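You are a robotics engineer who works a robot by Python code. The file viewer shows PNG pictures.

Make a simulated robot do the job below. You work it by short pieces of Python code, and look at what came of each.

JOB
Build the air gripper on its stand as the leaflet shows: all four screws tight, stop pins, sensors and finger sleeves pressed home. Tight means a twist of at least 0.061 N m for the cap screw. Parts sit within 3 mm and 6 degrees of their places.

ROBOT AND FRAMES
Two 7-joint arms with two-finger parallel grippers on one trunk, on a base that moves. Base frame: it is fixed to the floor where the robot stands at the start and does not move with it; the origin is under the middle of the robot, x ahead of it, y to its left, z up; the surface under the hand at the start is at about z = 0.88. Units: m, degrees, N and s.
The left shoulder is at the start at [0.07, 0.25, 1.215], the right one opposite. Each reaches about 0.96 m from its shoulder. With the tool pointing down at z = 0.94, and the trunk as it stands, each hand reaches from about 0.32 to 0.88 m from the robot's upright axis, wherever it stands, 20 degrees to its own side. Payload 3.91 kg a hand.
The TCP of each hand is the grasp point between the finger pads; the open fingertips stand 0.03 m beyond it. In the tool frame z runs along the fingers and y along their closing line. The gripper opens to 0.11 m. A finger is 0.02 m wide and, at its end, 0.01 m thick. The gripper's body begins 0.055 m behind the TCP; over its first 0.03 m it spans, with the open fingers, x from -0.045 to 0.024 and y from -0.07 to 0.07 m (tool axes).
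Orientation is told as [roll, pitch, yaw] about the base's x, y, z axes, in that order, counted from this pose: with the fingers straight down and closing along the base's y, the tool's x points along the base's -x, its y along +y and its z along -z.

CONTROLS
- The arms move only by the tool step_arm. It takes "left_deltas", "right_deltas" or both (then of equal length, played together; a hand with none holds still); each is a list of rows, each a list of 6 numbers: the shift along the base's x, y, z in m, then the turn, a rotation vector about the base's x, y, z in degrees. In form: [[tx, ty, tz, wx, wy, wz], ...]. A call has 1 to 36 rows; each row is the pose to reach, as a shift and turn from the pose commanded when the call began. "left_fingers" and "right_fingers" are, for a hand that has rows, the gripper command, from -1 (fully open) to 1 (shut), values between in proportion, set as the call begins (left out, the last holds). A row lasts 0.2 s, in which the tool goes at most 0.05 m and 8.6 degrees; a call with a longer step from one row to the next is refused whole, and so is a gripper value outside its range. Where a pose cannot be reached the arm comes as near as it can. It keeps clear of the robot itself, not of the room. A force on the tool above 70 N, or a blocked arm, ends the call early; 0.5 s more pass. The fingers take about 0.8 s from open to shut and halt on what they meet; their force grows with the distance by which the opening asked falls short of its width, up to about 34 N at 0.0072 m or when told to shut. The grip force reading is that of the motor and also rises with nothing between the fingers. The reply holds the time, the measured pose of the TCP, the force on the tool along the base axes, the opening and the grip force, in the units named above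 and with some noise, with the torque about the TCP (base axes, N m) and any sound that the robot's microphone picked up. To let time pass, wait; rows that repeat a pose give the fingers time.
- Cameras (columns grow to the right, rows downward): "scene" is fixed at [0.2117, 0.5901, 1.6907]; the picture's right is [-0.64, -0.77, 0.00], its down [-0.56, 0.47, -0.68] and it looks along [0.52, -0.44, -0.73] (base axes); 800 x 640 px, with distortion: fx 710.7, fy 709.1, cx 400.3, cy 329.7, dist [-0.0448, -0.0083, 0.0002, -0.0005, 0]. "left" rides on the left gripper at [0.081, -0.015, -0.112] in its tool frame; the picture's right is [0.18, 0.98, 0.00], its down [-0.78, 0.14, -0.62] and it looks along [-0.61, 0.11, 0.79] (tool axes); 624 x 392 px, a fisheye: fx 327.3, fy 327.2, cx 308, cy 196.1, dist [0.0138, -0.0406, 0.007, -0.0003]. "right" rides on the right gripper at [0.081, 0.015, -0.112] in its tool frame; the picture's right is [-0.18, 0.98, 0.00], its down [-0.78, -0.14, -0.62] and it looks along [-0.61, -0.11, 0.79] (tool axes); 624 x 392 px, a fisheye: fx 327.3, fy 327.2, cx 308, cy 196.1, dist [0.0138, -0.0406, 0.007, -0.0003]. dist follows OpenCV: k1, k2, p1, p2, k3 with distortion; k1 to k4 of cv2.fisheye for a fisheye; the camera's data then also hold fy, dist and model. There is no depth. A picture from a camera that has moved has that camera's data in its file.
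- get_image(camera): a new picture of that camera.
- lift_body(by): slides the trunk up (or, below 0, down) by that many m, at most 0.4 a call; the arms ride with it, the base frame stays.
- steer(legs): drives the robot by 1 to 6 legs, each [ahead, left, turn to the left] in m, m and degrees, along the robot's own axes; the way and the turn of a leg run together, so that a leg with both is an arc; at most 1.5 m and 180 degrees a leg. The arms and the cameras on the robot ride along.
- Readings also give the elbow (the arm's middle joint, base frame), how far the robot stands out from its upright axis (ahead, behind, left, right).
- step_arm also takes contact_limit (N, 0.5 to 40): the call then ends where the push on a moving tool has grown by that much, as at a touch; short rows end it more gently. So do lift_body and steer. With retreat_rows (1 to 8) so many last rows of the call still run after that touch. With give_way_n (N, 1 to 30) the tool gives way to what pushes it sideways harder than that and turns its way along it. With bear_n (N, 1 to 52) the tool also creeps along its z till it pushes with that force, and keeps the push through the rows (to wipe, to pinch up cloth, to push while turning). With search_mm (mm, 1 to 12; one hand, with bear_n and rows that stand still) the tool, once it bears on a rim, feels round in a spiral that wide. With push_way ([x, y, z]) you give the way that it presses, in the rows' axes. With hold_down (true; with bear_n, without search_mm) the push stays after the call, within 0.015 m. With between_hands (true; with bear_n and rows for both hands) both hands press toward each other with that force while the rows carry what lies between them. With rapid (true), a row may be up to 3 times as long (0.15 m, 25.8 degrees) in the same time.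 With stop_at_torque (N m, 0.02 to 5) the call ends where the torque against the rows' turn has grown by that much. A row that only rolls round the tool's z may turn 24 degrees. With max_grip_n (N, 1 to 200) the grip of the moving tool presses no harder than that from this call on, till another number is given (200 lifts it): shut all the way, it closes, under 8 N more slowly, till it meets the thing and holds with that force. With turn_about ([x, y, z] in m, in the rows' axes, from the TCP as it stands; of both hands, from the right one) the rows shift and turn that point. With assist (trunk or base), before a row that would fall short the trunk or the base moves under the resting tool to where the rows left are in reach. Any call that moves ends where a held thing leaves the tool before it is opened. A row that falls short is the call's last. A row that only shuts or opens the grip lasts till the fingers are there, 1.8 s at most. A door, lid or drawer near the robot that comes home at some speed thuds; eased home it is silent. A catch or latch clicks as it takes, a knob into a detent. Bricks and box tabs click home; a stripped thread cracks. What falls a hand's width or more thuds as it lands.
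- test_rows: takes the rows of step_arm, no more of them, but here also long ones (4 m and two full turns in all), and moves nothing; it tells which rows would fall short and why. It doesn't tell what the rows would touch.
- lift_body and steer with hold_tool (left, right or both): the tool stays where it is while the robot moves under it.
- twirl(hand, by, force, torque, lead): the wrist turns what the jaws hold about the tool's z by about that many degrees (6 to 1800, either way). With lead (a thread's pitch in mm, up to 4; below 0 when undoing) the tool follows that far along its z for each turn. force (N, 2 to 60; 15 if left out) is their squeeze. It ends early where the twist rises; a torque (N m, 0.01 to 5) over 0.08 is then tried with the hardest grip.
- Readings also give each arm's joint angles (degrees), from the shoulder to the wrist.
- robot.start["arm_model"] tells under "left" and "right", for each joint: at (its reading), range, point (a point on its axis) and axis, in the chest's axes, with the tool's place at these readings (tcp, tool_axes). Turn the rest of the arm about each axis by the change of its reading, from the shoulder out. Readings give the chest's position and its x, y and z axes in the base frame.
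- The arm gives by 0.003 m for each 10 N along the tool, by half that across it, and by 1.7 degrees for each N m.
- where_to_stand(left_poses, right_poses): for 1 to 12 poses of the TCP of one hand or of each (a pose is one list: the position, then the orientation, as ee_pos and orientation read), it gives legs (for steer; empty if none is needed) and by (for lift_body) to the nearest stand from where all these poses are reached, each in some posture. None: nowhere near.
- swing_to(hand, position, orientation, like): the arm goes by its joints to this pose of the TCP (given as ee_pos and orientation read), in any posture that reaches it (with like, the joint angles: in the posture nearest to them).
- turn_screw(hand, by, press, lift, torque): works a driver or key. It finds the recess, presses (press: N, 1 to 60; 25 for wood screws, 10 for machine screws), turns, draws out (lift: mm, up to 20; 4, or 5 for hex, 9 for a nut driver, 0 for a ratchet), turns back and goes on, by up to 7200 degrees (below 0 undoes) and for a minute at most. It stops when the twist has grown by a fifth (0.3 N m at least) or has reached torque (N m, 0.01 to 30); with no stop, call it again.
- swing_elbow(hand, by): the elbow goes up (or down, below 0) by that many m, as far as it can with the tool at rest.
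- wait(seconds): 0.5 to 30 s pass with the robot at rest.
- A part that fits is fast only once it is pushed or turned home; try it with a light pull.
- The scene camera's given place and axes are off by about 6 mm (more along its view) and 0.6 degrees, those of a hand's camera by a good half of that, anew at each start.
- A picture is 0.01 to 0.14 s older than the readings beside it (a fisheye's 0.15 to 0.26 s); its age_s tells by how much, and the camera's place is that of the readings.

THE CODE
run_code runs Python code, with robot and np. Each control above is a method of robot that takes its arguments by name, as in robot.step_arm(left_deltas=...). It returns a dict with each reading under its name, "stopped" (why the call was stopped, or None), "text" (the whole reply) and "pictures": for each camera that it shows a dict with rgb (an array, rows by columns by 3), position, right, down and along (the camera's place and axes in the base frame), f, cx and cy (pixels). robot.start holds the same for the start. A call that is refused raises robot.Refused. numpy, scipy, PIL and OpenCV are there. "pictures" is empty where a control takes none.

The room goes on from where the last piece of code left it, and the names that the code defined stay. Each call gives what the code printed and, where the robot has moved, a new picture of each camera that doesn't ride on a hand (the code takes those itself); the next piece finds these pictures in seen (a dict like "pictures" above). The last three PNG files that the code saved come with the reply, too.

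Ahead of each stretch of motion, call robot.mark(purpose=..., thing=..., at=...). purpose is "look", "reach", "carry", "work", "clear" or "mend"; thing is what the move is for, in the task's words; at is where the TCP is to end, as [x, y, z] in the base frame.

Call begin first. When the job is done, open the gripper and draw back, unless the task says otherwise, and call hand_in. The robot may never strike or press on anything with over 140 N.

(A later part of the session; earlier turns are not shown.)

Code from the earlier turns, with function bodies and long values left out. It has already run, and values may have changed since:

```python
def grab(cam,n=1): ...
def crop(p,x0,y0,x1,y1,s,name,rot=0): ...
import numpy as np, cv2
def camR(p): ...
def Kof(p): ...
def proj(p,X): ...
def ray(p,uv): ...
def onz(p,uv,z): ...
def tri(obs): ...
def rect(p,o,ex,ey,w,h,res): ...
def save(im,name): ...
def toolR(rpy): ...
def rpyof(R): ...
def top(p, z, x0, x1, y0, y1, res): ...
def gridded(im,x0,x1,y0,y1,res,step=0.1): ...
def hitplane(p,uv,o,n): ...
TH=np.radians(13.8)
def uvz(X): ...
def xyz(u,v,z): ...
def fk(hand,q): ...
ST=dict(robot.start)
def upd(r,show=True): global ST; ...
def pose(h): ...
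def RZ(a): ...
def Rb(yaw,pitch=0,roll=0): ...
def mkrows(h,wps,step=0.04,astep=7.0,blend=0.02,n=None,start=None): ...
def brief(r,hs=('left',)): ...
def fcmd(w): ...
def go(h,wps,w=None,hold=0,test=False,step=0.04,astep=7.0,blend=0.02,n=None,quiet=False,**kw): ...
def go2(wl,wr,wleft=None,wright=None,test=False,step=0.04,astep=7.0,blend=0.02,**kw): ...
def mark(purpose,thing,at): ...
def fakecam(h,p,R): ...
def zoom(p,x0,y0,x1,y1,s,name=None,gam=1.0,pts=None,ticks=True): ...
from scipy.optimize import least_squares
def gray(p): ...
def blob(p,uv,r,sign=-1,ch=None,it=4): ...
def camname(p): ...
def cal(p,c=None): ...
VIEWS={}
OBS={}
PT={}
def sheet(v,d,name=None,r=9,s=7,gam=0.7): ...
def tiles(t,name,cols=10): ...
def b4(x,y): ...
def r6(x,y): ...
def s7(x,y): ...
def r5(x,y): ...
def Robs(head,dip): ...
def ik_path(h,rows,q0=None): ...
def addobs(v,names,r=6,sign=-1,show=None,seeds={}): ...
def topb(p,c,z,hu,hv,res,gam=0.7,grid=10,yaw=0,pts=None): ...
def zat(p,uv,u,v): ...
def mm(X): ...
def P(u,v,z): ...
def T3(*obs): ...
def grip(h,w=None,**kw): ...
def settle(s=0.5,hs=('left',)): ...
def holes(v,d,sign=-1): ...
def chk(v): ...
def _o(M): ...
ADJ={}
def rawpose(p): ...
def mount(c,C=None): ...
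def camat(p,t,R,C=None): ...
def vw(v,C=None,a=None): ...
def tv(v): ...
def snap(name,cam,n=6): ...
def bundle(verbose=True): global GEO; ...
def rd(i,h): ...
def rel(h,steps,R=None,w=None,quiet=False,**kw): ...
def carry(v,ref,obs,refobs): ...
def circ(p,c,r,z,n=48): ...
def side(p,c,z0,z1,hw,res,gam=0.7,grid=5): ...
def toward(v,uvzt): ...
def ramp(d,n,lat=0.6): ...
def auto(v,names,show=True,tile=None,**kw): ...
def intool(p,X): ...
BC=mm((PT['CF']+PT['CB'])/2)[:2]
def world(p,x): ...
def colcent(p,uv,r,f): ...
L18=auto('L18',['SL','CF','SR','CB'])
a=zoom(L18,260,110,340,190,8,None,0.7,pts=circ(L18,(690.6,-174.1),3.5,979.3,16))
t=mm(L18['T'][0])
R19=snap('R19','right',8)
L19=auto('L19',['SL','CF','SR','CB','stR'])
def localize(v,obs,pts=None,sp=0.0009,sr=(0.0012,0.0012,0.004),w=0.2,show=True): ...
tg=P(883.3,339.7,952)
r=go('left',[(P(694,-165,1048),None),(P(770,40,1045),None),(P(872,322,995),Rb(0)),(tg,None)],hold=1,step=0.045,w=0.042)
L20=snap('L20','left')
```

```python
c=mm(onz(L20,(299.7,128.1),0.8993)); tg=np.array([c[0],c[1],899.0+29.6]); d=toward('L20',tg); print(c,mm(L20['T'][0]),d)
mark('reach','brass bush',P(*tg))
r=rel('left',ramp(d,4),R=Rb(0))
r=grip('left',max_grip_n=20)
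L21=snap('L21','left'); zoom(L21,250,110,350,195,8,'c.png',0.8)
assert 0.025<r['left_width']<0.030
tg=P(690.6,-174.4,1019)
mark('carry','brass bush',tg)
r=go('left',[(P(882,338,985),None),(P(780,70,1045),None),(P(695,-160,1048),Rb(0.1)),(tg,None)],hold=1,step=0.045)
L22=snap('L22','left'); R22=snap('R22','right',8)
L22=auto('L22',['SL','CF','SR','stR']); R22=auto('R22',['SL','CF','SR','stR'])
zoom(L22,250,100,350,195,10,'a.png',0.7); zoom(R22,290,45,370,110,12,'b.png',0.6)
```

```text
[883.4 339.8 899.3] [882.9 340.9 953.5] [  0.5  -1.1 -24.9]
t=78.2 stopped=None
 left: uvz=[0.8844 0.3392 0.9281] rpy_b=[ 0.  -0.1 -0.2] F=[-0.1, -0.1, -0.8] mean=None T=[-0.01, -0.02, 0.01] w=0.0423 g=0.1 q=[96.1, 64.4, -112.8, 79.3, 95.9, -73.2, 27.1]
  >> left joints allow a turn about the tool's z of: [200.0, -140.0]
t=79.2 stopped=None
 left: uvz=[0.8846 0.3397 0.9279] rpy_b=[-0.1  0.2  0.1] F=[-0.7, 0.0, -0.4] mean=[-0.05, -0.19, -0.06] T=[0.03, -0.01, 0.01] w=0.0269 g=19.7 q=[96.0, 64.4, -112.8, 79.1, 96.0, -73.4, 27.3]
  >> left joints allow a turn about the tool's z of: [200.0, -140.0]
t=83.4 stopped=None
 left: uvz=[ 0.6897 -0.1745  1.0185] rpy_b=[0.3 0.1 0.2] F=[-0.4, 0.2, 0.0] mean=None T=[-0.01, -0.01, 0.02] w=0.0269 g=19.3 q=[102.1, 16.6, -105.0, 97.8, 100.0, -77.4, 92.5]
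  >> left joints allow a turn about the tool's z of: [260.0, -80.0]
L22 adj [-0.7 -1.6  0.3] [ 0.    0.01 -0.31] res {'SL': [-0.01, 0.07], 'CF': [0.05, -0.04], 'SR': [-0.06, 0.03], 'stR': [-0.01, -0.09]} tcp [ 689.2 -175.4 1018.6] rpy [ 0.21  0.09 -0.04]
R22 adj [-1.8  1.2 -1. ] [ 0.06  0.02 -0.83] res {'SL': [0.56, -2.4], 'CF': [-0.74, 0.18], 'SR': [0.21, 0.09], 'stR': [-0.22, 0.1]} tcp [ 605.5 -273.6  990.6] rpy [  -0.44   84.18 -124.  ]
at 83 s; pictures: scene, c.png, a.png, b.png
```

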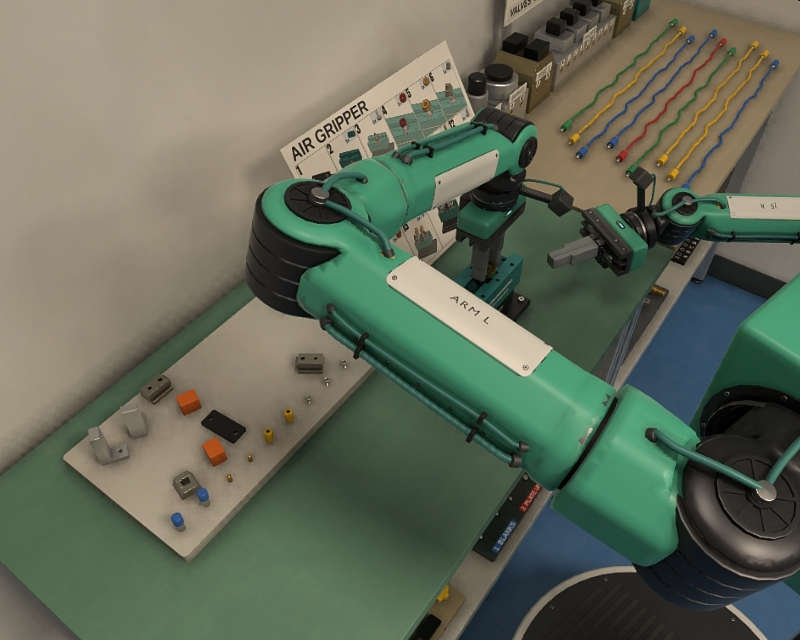

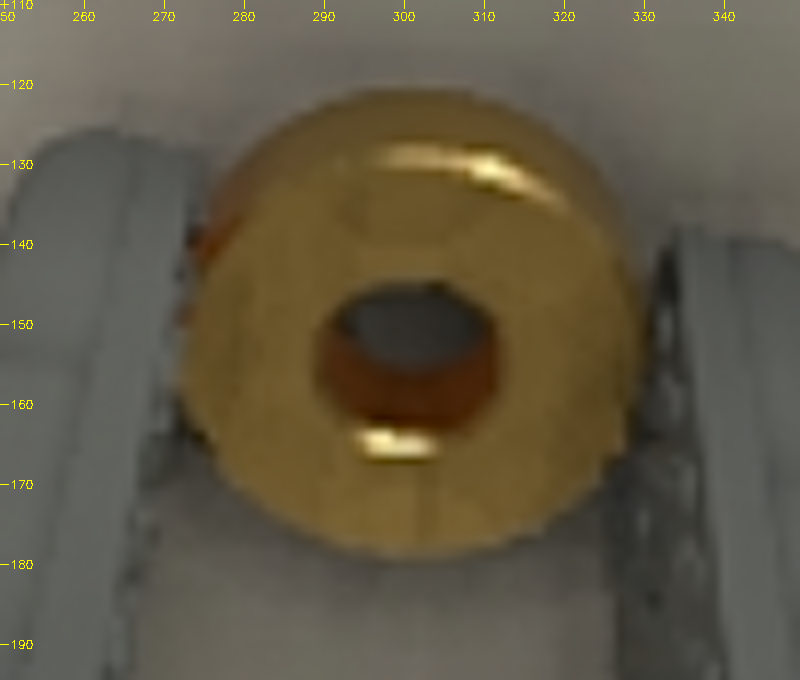

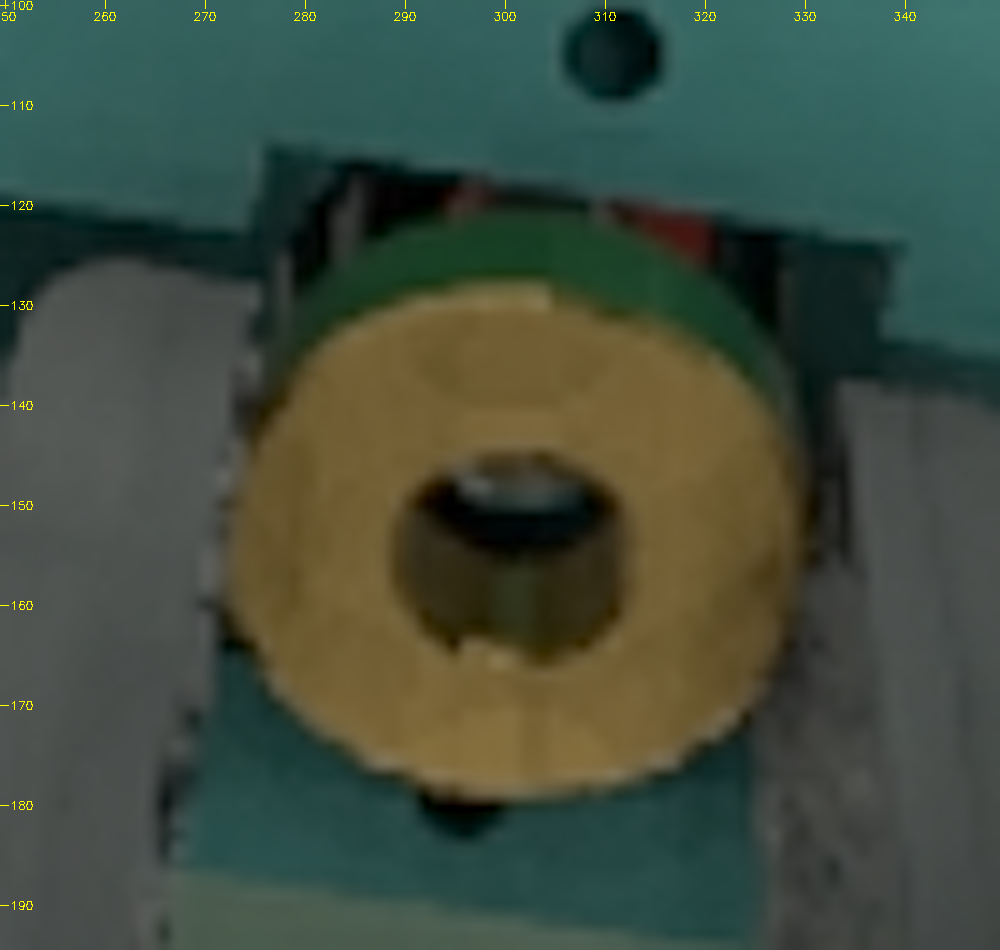

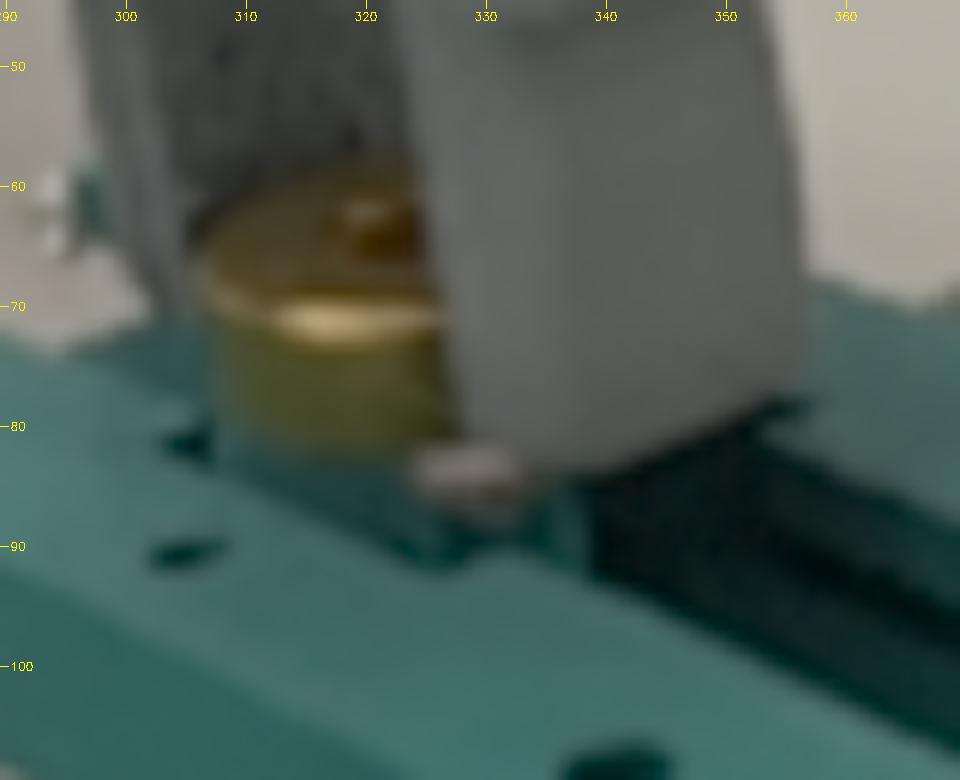

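```python
def autoR(v,names=('SL','CF','SR','stR'),show=True):
    p=vw(v); g=gray(p); ref=gray(VIEWS['R10']); o={}
    for n in names:
        c=OBS[n]['R10']; hx,hy=(7,4)
        tpl=cv2.getRectSubPix(ref,(2*hx+1,2*hy+1),tuple(map(float,c)))
        win=cv2.getRectSubPix(g,(2*hx+9,2*hy+9),tuple(map(float,c)))
        s=8; A=cv2.resize(win,None,fx=s,fy=s,interpolation=cv2.INTER_CUBIC); B=cv2.resize(tpl,None,fx=s,fy=s,interpolation=cv2.INTER_CUBIC)
        m=cv2.matchTemplate(A,B,cv2.TM_CCOEFF_NORMED); _,sc,_,loc=cv2.minMaxLoc(m)
        if sc>0.8: o[n]=c+np.array(loc)/s-4
    return localize(v,o,sr=(0.001,0.001,0.002),show=show)
R22=autoR('R22')
for z in (28,29,30):
    b=onz(tv('L22'),(301.2,150.0),z/1000)*1000; print(z,b.round(2),mm(world(L22,b)))
b=onz(tv('L22'),(301.2,150.0),0.0285)*1000; c=mm(world(L22,b))
zoom(R22,290,45,370,110,12,'b.png',0.6,pts=np.vstack([circ(R22,c,13.7,c[2]+4.5,32),circ(R22,c,13.7,c[2]-4.5,32),circ(R22,c,5.5,c[2]+4.5,12)]))
zoom(L22,250,100,350,195,10,'a.png',0.7,pts=np.vstack([circ(L22,c,13.7,c[2]+4.5,32),circ(L22,c,13.7,c[2]-4.5,32),circ(L22,(690.6,-174.4),3.5,979.3,12)]))
```

```text
R22 adj [-0.9  0.7 -1.2] [ 0.03  0.02 -0.09] res {'SL': [0.18, -0.12], 'CF': [-0.15, -0.26], 'SR': [0.27, 0.11], 'stR': [-0.38, 0.24]} tcp [ 606.4 -274.   990.3] rpy [  -0.34   84.16 -123.16]
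28 [ 1.11  0.07 28.  ] [ 688.  -175.2  990.6]
29 [ 0.53  0.15 29.  ] [ 688.6 -175.1  989.6]
30 [-0.05  0.23 30.  ] [ 689.2 -175.1  988.6]
at 83 s; pictures: b.png, a.png
```

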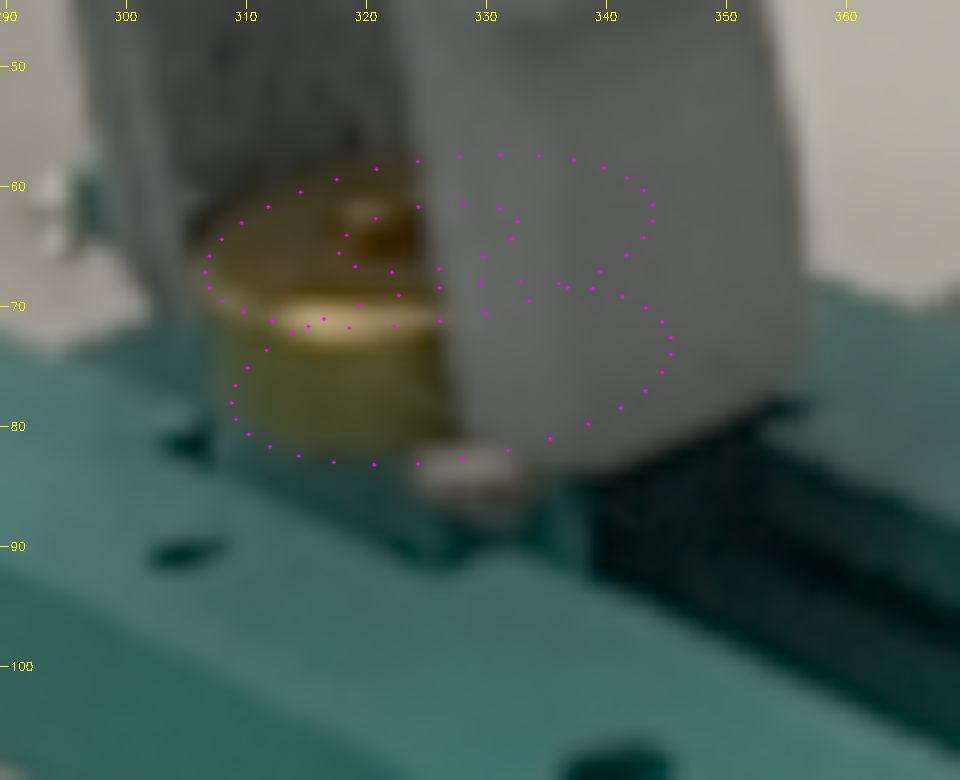

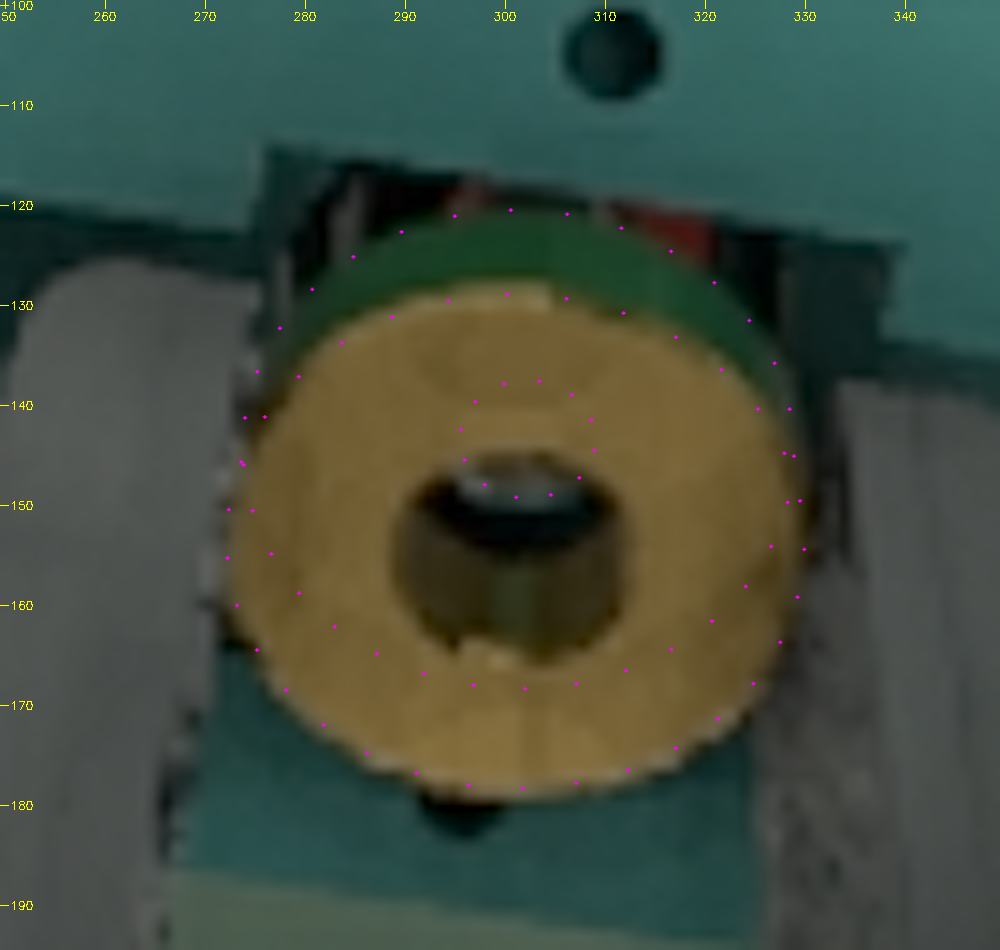

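```python
NS=[100]
def look(names,h='left',n=4,show=False):
    NS[0]+=1; v=f'L{NS[0]}'; snap(v,h,n); p=auto(v,names,show=show); return p
def servo(pt,tg,names,cur=None,zs=(),tol=0.45,limit=None,R=None,maxit=3,gain=1.0):
    """bring tool point pt (mm) to tg (u,v) at the heights zs in turn; the last one is repeated till it is within tol"""
    p=cur or look(names); k=0
    for i in range(len(zs)+maxit-1):
        c=mm(world(p,pt)); z=zs[min(i,len(zs)-1)]; d=np.array([tg[0]-c[0],tg[1]-c[1],z-c[2]])
        if i>=len(zs) and np.abs(d[:2]).max()<tol and abs(d[2])<0.8: break
        d[:2]*=gain
        n=int(np.clip(np.ceil(abs(d[2])/3.0),1,8)); rows=ramp(d,n,lat=0.4)+[tuple(d)]
        kw={} if limit is None else dict(contact_limit=limit)
        r=rel('left',rows,R=R if i==0 else None,quiet=True,**kw); p=look(names)
        print(' step',d.round(1),'->',mm(world(p,pt)),'F',r['left_ft_force'],r['stopped'] or '')
        if r['stopped']: break
    return p
BN=['SL','CF','SR','stR']
p=servo(b,(690.6,-174.3),BN,L22,zs=(986.5,982.4),limit=5)
zoom(p,250,100,350,195,10,'a.png',0.7,pts=circ(p,(690.6,-174.4),3.5,979.3,12))
```

```text
step [ 2.3  0.9 -3.6] -> [ 690.9 -173.1  987.1] F [-0.4, -0.1, -1.0] 
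 step [-0.3 -1.2 -4.7] -> [ 690.4 -174.1  983.6] F [-0.7, -0.7, 2.5] 
 step [ 0.2 -0.2 -1.2] -> [ 690.4 -174.1  983.6] F [-1.5, 1.4, 4.9] 
 step [ 0.2 -0.2 -1.2] -> [ 690.4 -174.2  983.6] F [-2.4, 2.9, 9.7]
at 86 s; pictures: scene, a.png
```

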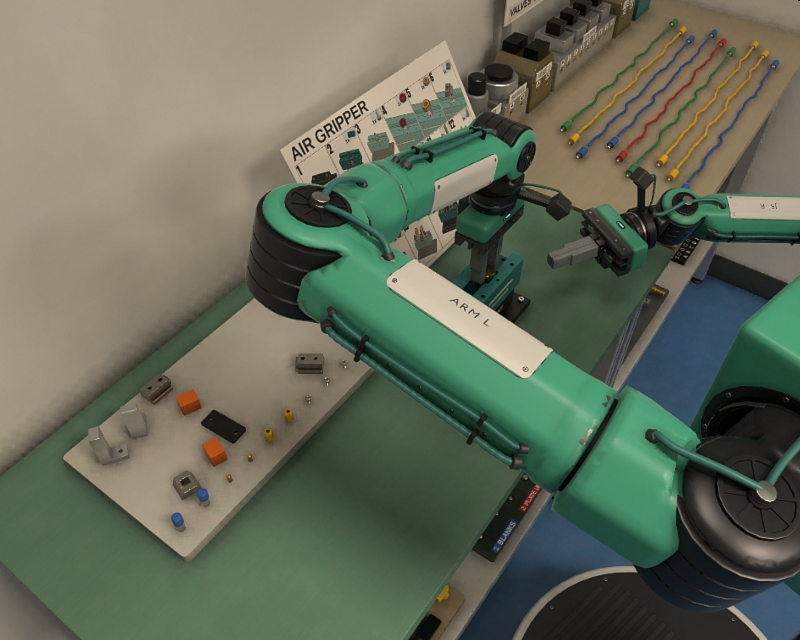

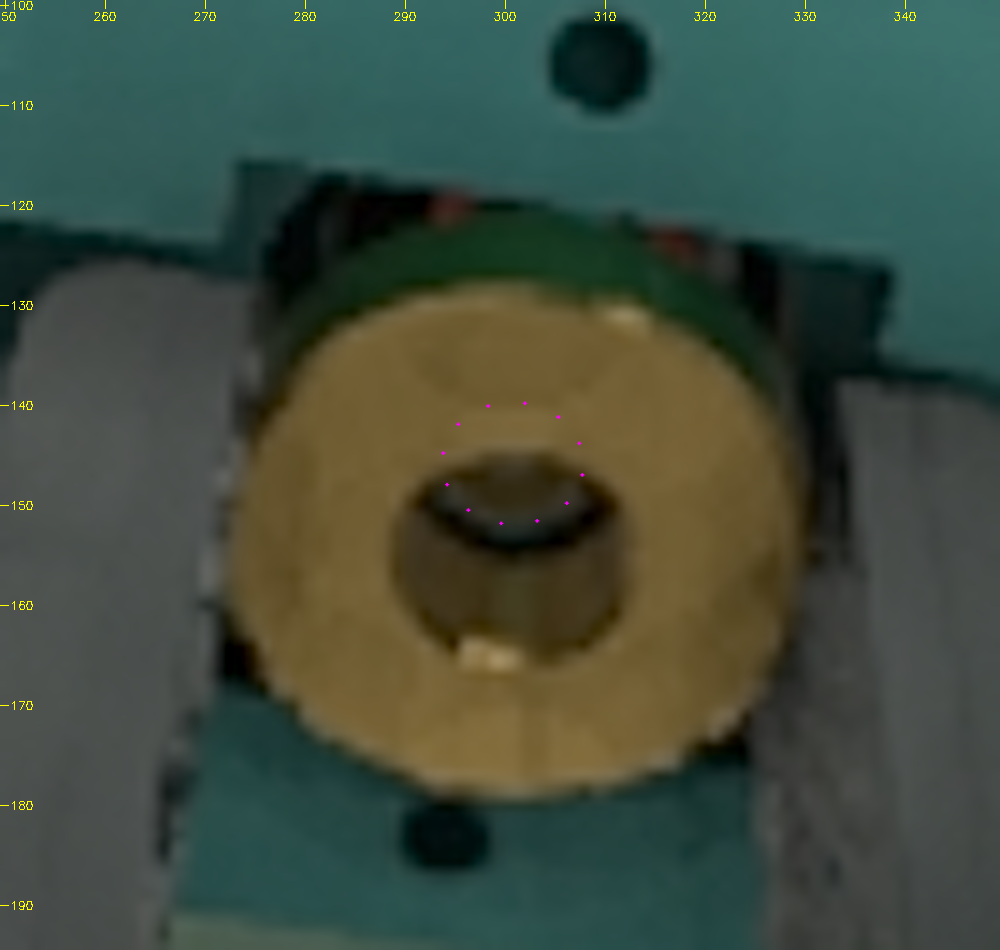

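```python
R23=snap('R23','right',12); R23=autoR('R23'); c=mm(world(p,b))
print(ST['left_torque'],ST['left_ee_pos'],mm(pose('left')[0]))
tipc=[world(p,[sx*9.6,-13.7-dy,29.6]) for sx in(-1,1) for dy in (0,3.5,10)]
zoom(R23,295,55,370,105,16,'b.png',0.55,pts=np.vstack([circ(R23,c,13.7,c[2]+4.5,32),circ(R23,c,13.7,c[2]-4.5,32),proj(R23,np.array(tipc))]))
```

```text
R23 adj [-1.   0.8 -0.8] [ 0.03  0.02 -0.09] res {'SL': [0.3, -0.21], 'CF': [-0.3, -0.08], 'SR': [0.2, 0.09], 'stR': [-0.24, 0.16]} tcp [ 605.9 -273.8  991.2] rpy [  -0.29   84.05 -123.12]
[-0.1, -0.05, -0.01] [0.7136, -0.0047, 1.0118] [ 691.9 -174.8 1011.8]
at 86 s; pictures: b.png
```

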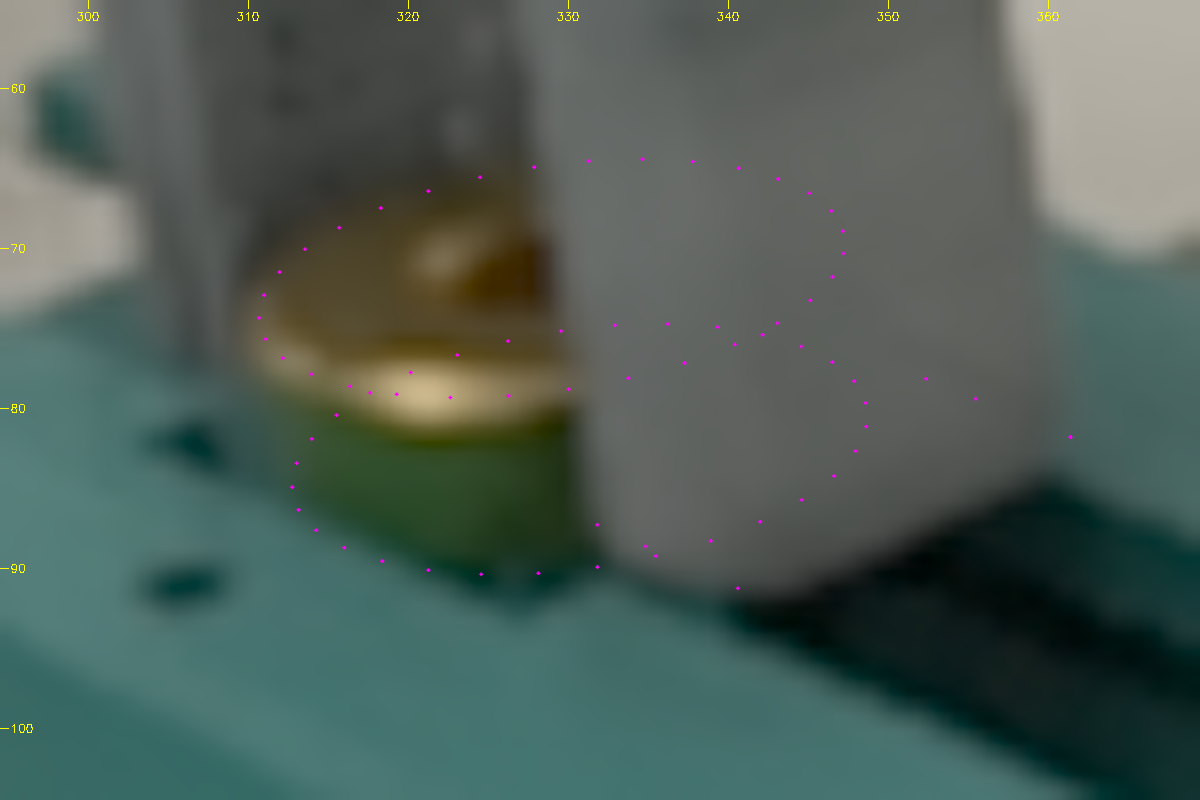

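```python
TIP=31.3
r=rel('left',[(0,0,2.4)])
mark('clear','brass bush',P(691,-174.5,1020))
r=rel('left',[(0,0,0),(0,0,0),(0,0,0.5),(0,0,3),(0,0,7),(0,0,8)],w=0.042)
L24=snap('L24','left'); R24=snap('R24','right',8); L24=auto('L24',['SL','CF','SR','stR','CB'])
zoom(L24,250,90,350,185,10,'a.png',0.6,pts=np.vstack([circ(L24,BC,13.7,966.3,24),circ(L24,BC,3.5,979.3,12)])); zoom(R24,290,45,370,110,12,'b.png',0.55)
```

```text
t=86.7 stopped=None
 left: uvz=[ 0.692  -0.1748  1.0119] rpy_b=[0.2 0.  0.2] F=[-1.2, 1.3, 2.0] mean=None T=[-0.04, 0.0, 0.0] w=0.0269 g=20.0 q=[101.3, 16.5, -105.2, 97.3, 99.4, -77.0, 92.2]
  >> left joints allow a turn about the tool's z of: [260.0, -80.0]
t=88.4 stopped=None
 left: uvz=[ 0.6914 -0.1743  1.0192] rpy_b=[0.2 0.1 0.2] F=[-0.1, -0.5, 0.0] mean=None T=[-0.03, 0.02, 0.0] w=0.0415 g=0.0 q=[101.8, 16.6, -104.8, 97.3, 99.9, -77.7, 92.2]
  >> left joints allow a turn about the tool's z of: [260.0, -80.0]
L24 adj [-0.3 -0.9 -1. ] [ 0.01 -0.   -0.28] res {'SL': [-0.05, 0.04], 'CF': [0.1, -0.03], 'SR': [-0.08, -0.09], 'stR': [0.15, 0.05], 'CB': [-0.14, 0.02]} tcp [ 690.9 -174.7 1017.4] rpy [ 0.26  0.16 -0.02]
at 88 s; pictures: scene, a.png, b.png
```

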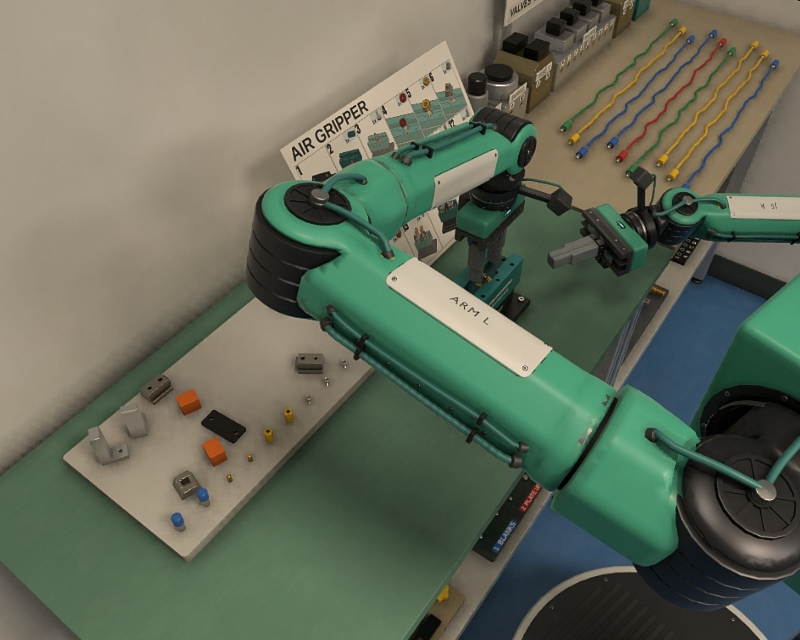

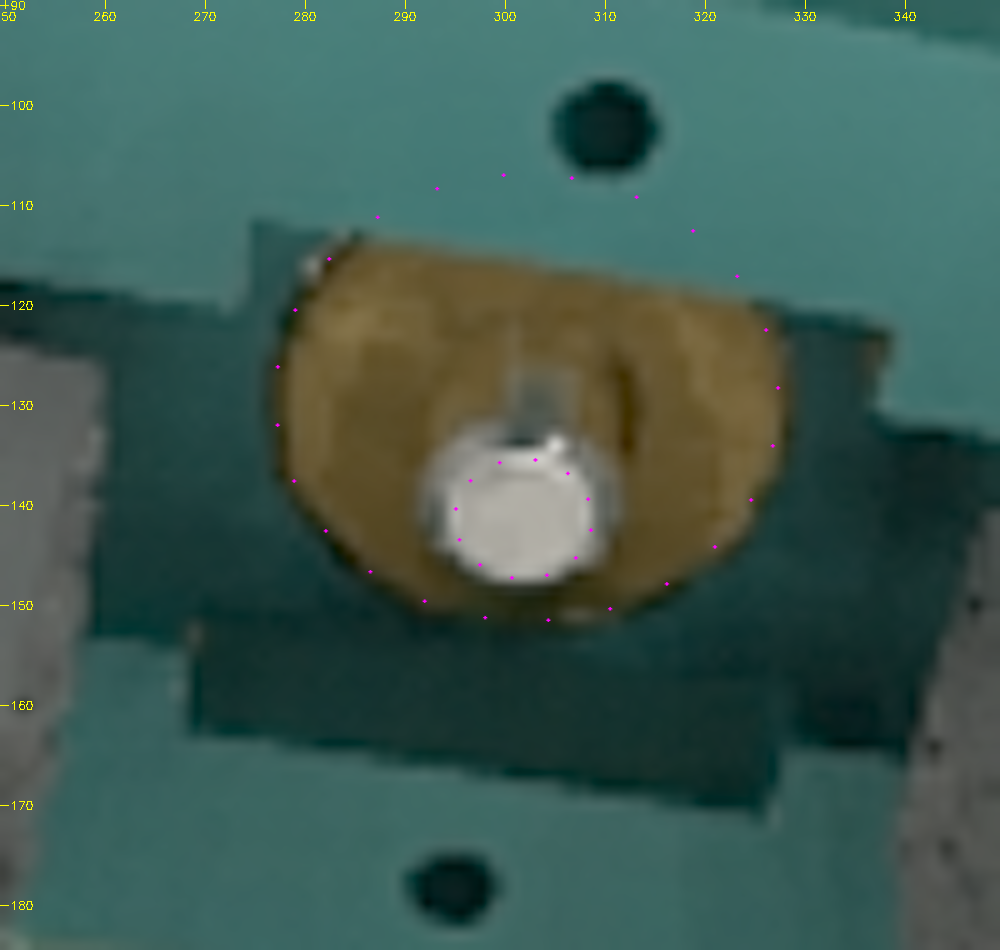

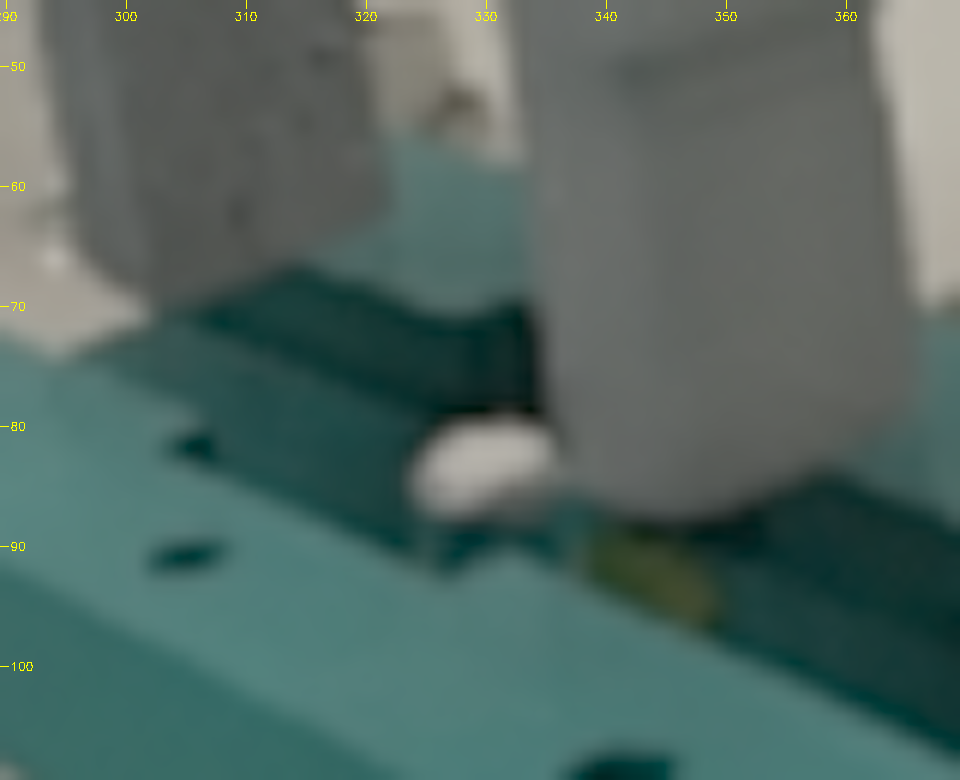

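```python
print(T3(('L15',(387.3,63.3)),('L20',(253,32)),('L10',(514.3,148.5)),('L2',(437,92.2))))
wc=(832.3,310)
save(np.hstack([topb(vw('L15'),wc,907.7,30,30,0.09,0.8,5),topb(vw('L20'),wc,907.7,30,30,0.09,0.8,5)]),'a.png')
save(np.hstack([topb(vw('L15'),wc,894.8,30,30,0.09,0.8,5),topb(vw('L20'),wc,894.8,30,30,0.09,0.8,5)]),'b.png')
save(topb(vw('L2'),(850,290),905,85,100,0.17,0.8,10),'c.png')
```

```text
(array([831.3, 308.9, 908.1]), [[1.8, 2.9], [-0.6, -2.0], [-0.2, -0.3], [-0.6, -0.2]])
at 88 s; pictures: a.png, b.png, c.png
```

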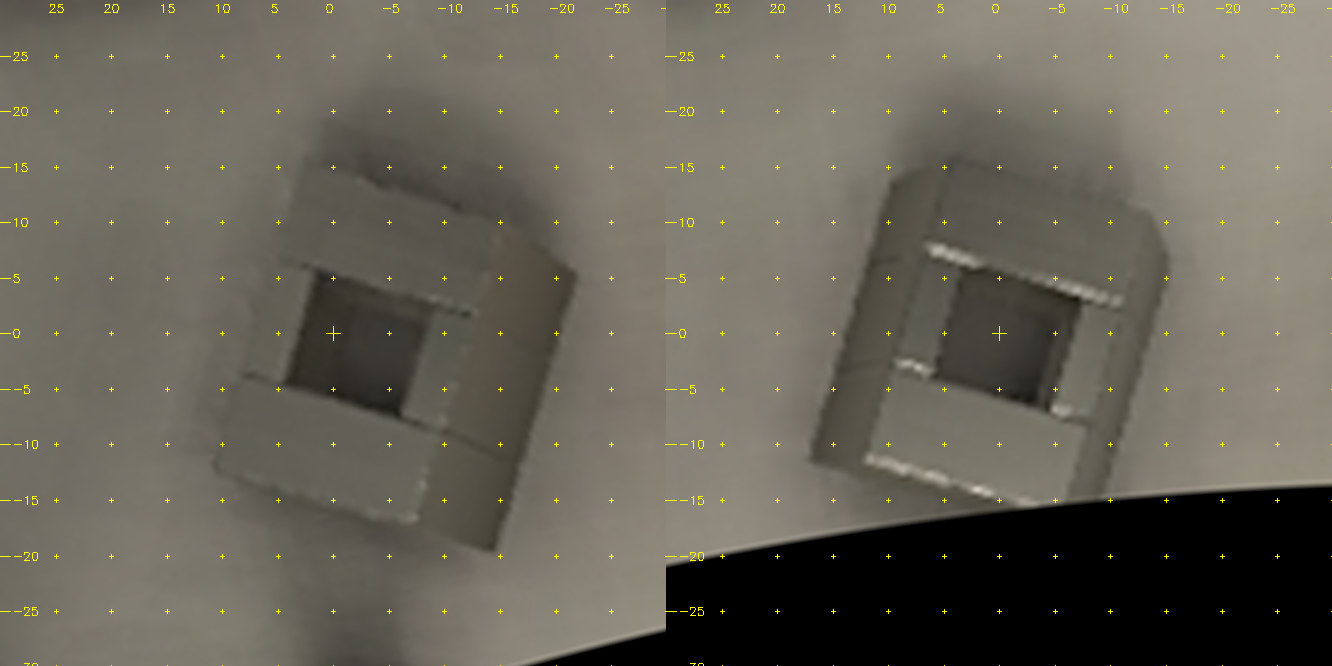

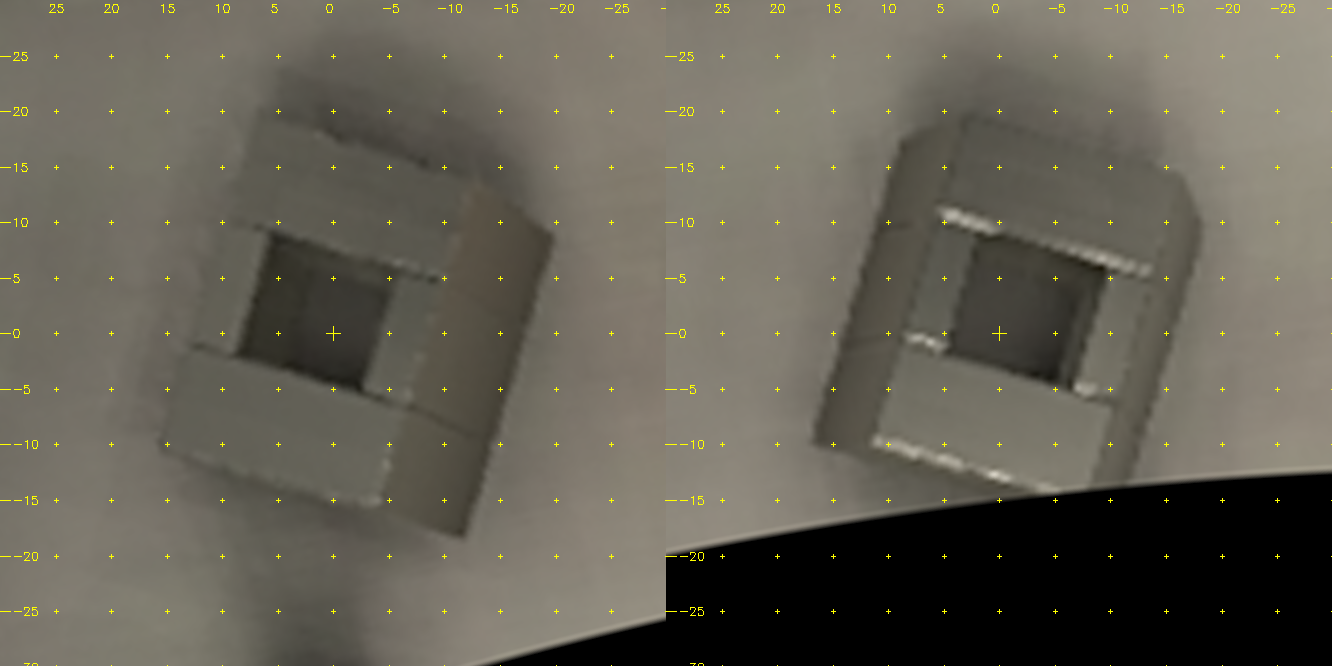

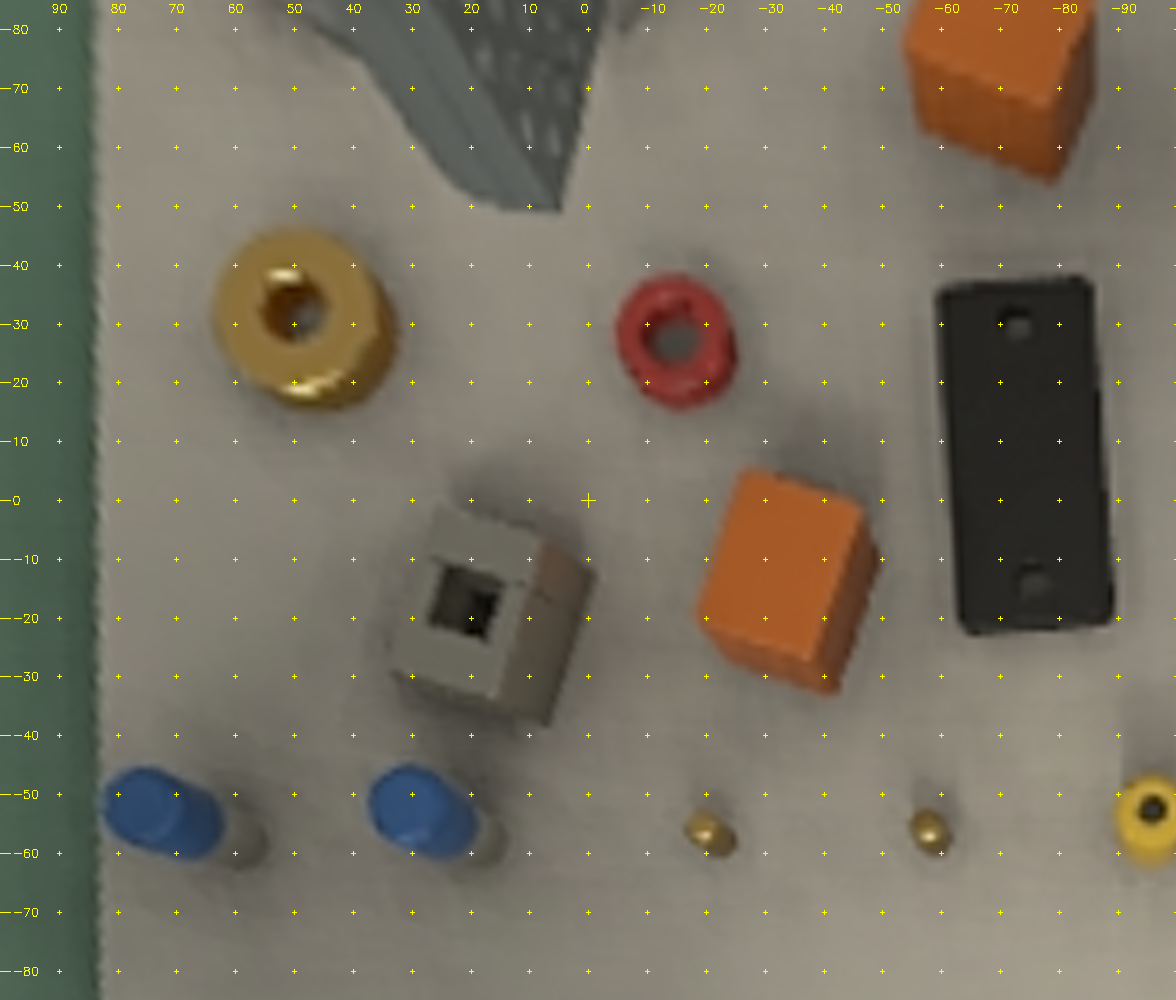

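```python
print('pin1',T3(('L10',(549.3,115.5)),('L2',(450.8,57.5)),('S0',b4(609,888))))
print('pin2',T3(('L15',(505.5,28.5)),('L2',(493,62.5)),('S0',b4(508,987))))
q=tv('L11')
def onx(p,uv,x):
    w=ray(p,uv); return (p['position']+w*(x-p['position'][0])/w[0])*1000
for uv in ((293,131),(274,130),(268,146),(265.5,158),(257,159),(244,205),(316.5,134.5),(336,143),(338,168),(349,173),(355,205)): print(uv,onx(q,uv,0.0096).round(1),onx(q,uv,0.007).round(1))
tg=P(832.2,309.8,968)
mark('reach','wedge',tg)
r=go('left',[(P(694,-165,1048),None),(P(760,40,1045),Rb(-45)),(P(826,292,1005),Rb(-104.7)),(tg,None)],hold=1,step=0.045,astep=8,w=0.034)
L25=snap('L25','left')
zoom(L25,60,0,560,260,3,'a.png',0.8)
save(topb(L25,(832.2,309.8),907.8,25,30,0.06,0.8,5,yaw=-14.7),'b.png')
```

```text
pin1 (array([793.9, 311.5, 923.8]), [[0.0, -0.4], [0.1, 0.3], [-0.0, -0.0]])
pin2 (array([793.5, 353. , 923.5]), [[1.5, 1.0], [-0.7, 0.0], [0.3, 0.1]])
(293, 131) [ 9.6 -5.4 30. ] [ 7.  -5.2 35.1]
(274, 130) [  9.6 -14.3  28. ] [  7.  -14.4  33. ]
(268, 146) [  9.6 -15.5  12.5] [  7.  -15.6  16.9]
(265.5, 158) [  9.6 -15.5   2.7] [  7.  -15.6   6.8]
(257, 159) [  9.6 -18.7   1. ] [  7.  -19.    5.1]
(244, 205) [  9.6 -19.4 -27.6] [  7.  -19.7 -24.6]
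(316.5, 134.5) [ 9.6  6.  30.3] [ 7.   6.6 35.4]
(336, 143) [ 9.6 15.2 25. ] [ 7.  16.1 29.9]
(338, 168) [ 9.6 14.5  3.6] [ 7.  15.4  7.7]
(349, 173) [ 9.6 19.   1.2] [ 7.  20.1  5.2]
(355, 205) [  9.6  19.2 -19.1] [  7.   20.3 -15.8]
t=92.9 stopped=None
 left: uvz=[0.8336 0.3086 0.9674] rpy_b=[   0.3   -0.3 -104.9] F=[0.3, -0.4, 0.8] mean=None T=[0.04, 0.03, -0.02] w=0.0336 g=0.0 q=[95.6, 70.4, -105.8, 93.4, 91.3, -78.8, -68.6]
  >> left joints allow a turn about the tool's z of: [100.0, -240.0]
at 93 s; pictures: scene, a.png, b.png
```

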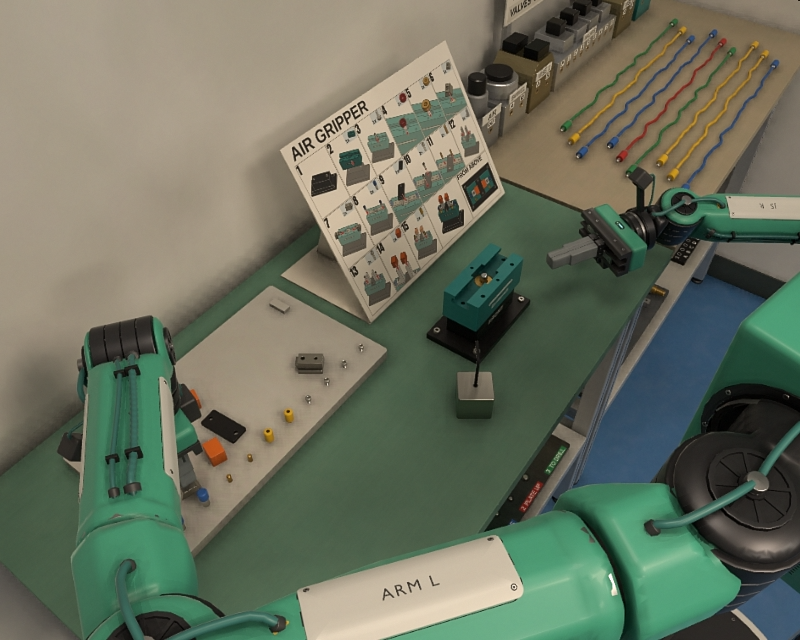

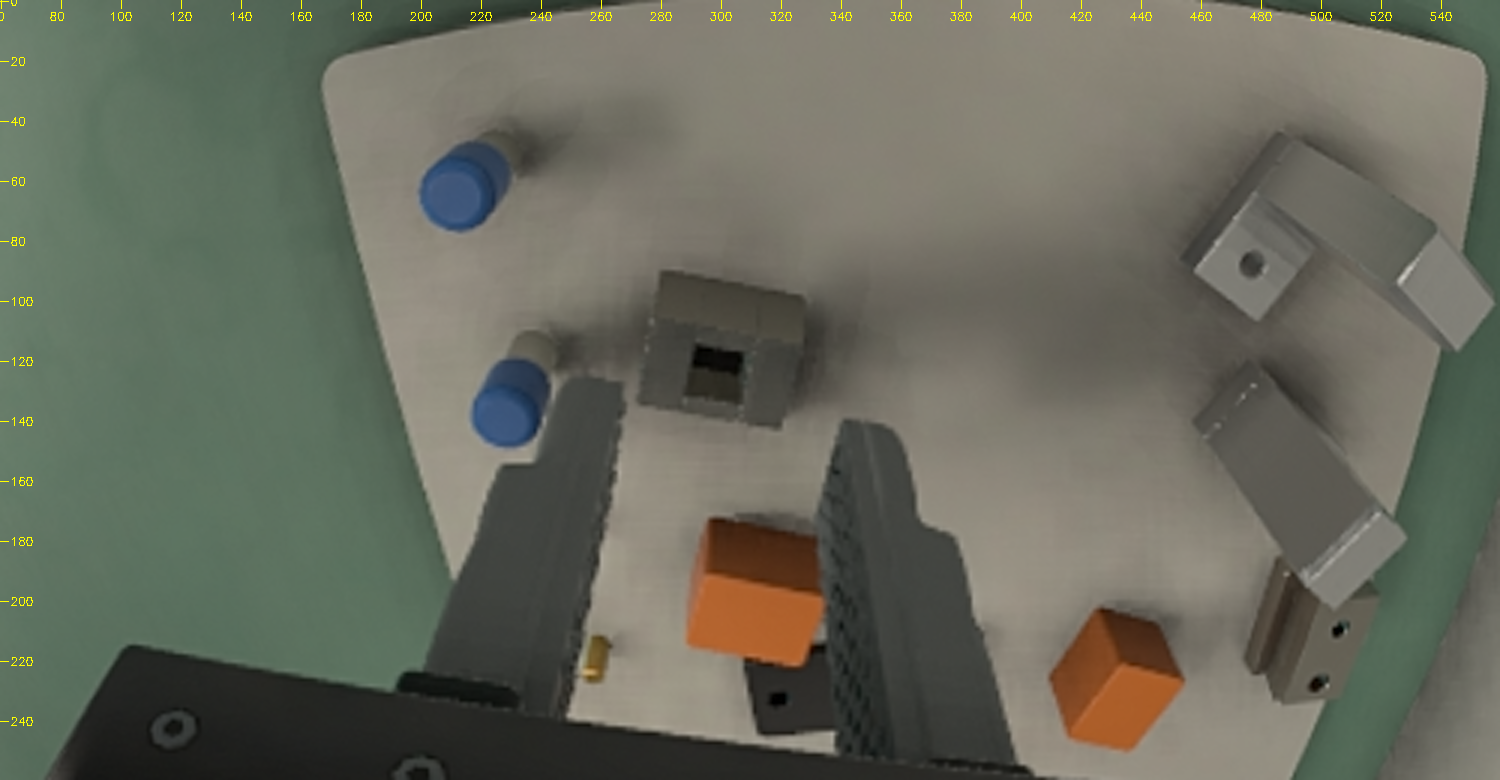

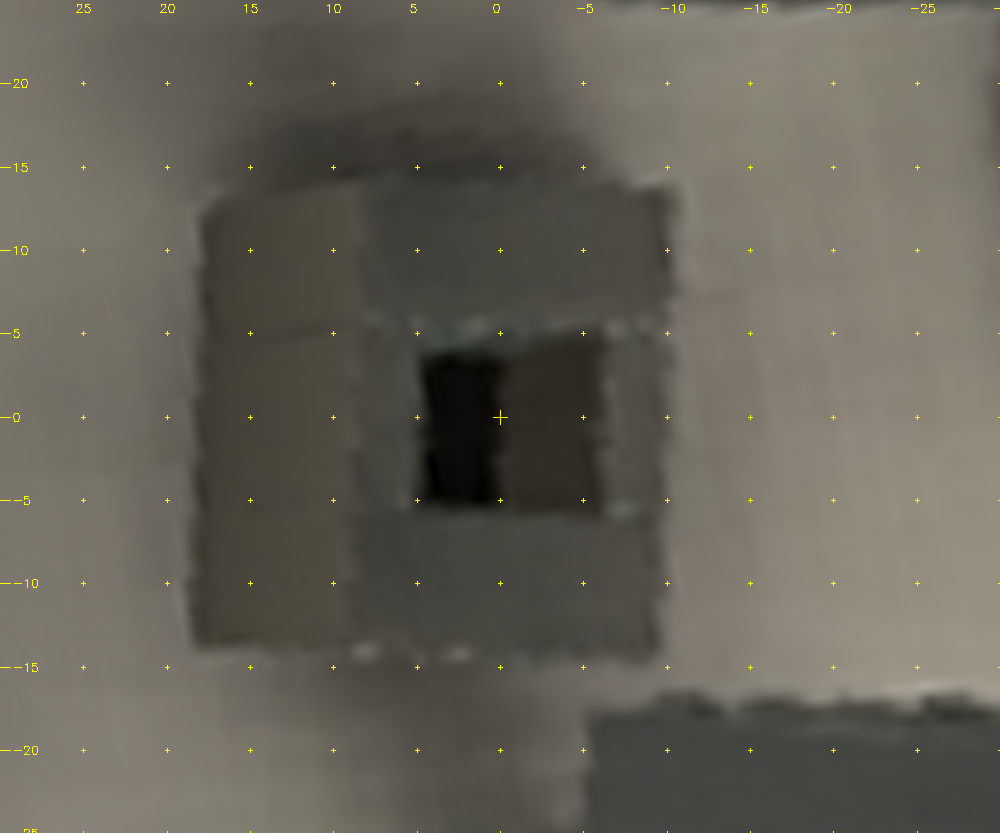

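```python
tg=np.array([831.9,309.2,902.0+TIP]); d=toward('L25',tg); print(mm(L25['T'][0]),d)
mark('reach','wedge',P(*tg))
r=rel('left',ramp(d,5,0.4),R=Rb(-106.5),contact_limit=6)
assert not r['stopped']
r=grip('left',max_grip_n=22)
L26=snap('L26','left'); zoom(L26,250,100,350,195,8,'c.png',0.8)
assert 0.025<r['left_width']<0.030
tg=P(690.6,-174.4,1024)
mark('carry','wedge',tg)
r=go('left',[(P(832,309,990),None),(P(770,70,1047),None),(P(695,-160,1052),Rb(-89.85)),(tg,None)],hold=1,step=0.045)
L27=snap('L27','left'); R27=snap('R27','right',10)
zoom(L27,200,0,420,230,5,'a.png',0.7); zoom(R27,290,40,370,105,12,'b.png',0.55)
```

```text
[833.1 309.5 966.7] [ -1.2  -0.3 -33.4]
t=94.7 stopped=None
 left: uvz=[0.8313 0.3076 0.9337] rpy_b=[  -0.3    0.1 -106.3] F=[-1.2, 0.6, -1.0] mean=None T=[0.0, 0.03, 0.03] w=0.0336 g=0.1 q=[92.2, 69.4, -106.4, 92.4, 90.2, -75.8, -69.7]
  >> left joints allow a turn about the tool's z of: [100.0, -240.0]
t=95.5 stopped=None
 left: uvz=[0.8315 0.3077 0.9337] rpy_b=[  -0.5    0.  -106.3] F=[0.6, -0.1, -0.4] mean=[0.13, 0.21, 0.03] T=[0.01, -0.03, 0.01] w=0.0278 g=19.7 q=[92.2, 69.3, -106.4, 92.3, 90.2, -75.9, -69.7]
  >> left joints allow a turn about the tool's z of: [100.0, -240.0]
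t=99.5 stopped=None
 left: uvz=[ 0.6889 -0.1719  1.0253] rpy_b=[  0.5   0.  -90.2] F=[-1.1, -0.1, -1.2] mean=None T=[-0.01, 0.01, 0.0] w=0.0278 g=19.6 q=[98.4, 17.9, -100.3, 98.3, 96.3, -81.3, 2.9]
  >> left joints allow a turn about the tool's z of: [170.0, -170.0]
at 100 s; pictures: scene, c.png, a.png, b.png
```

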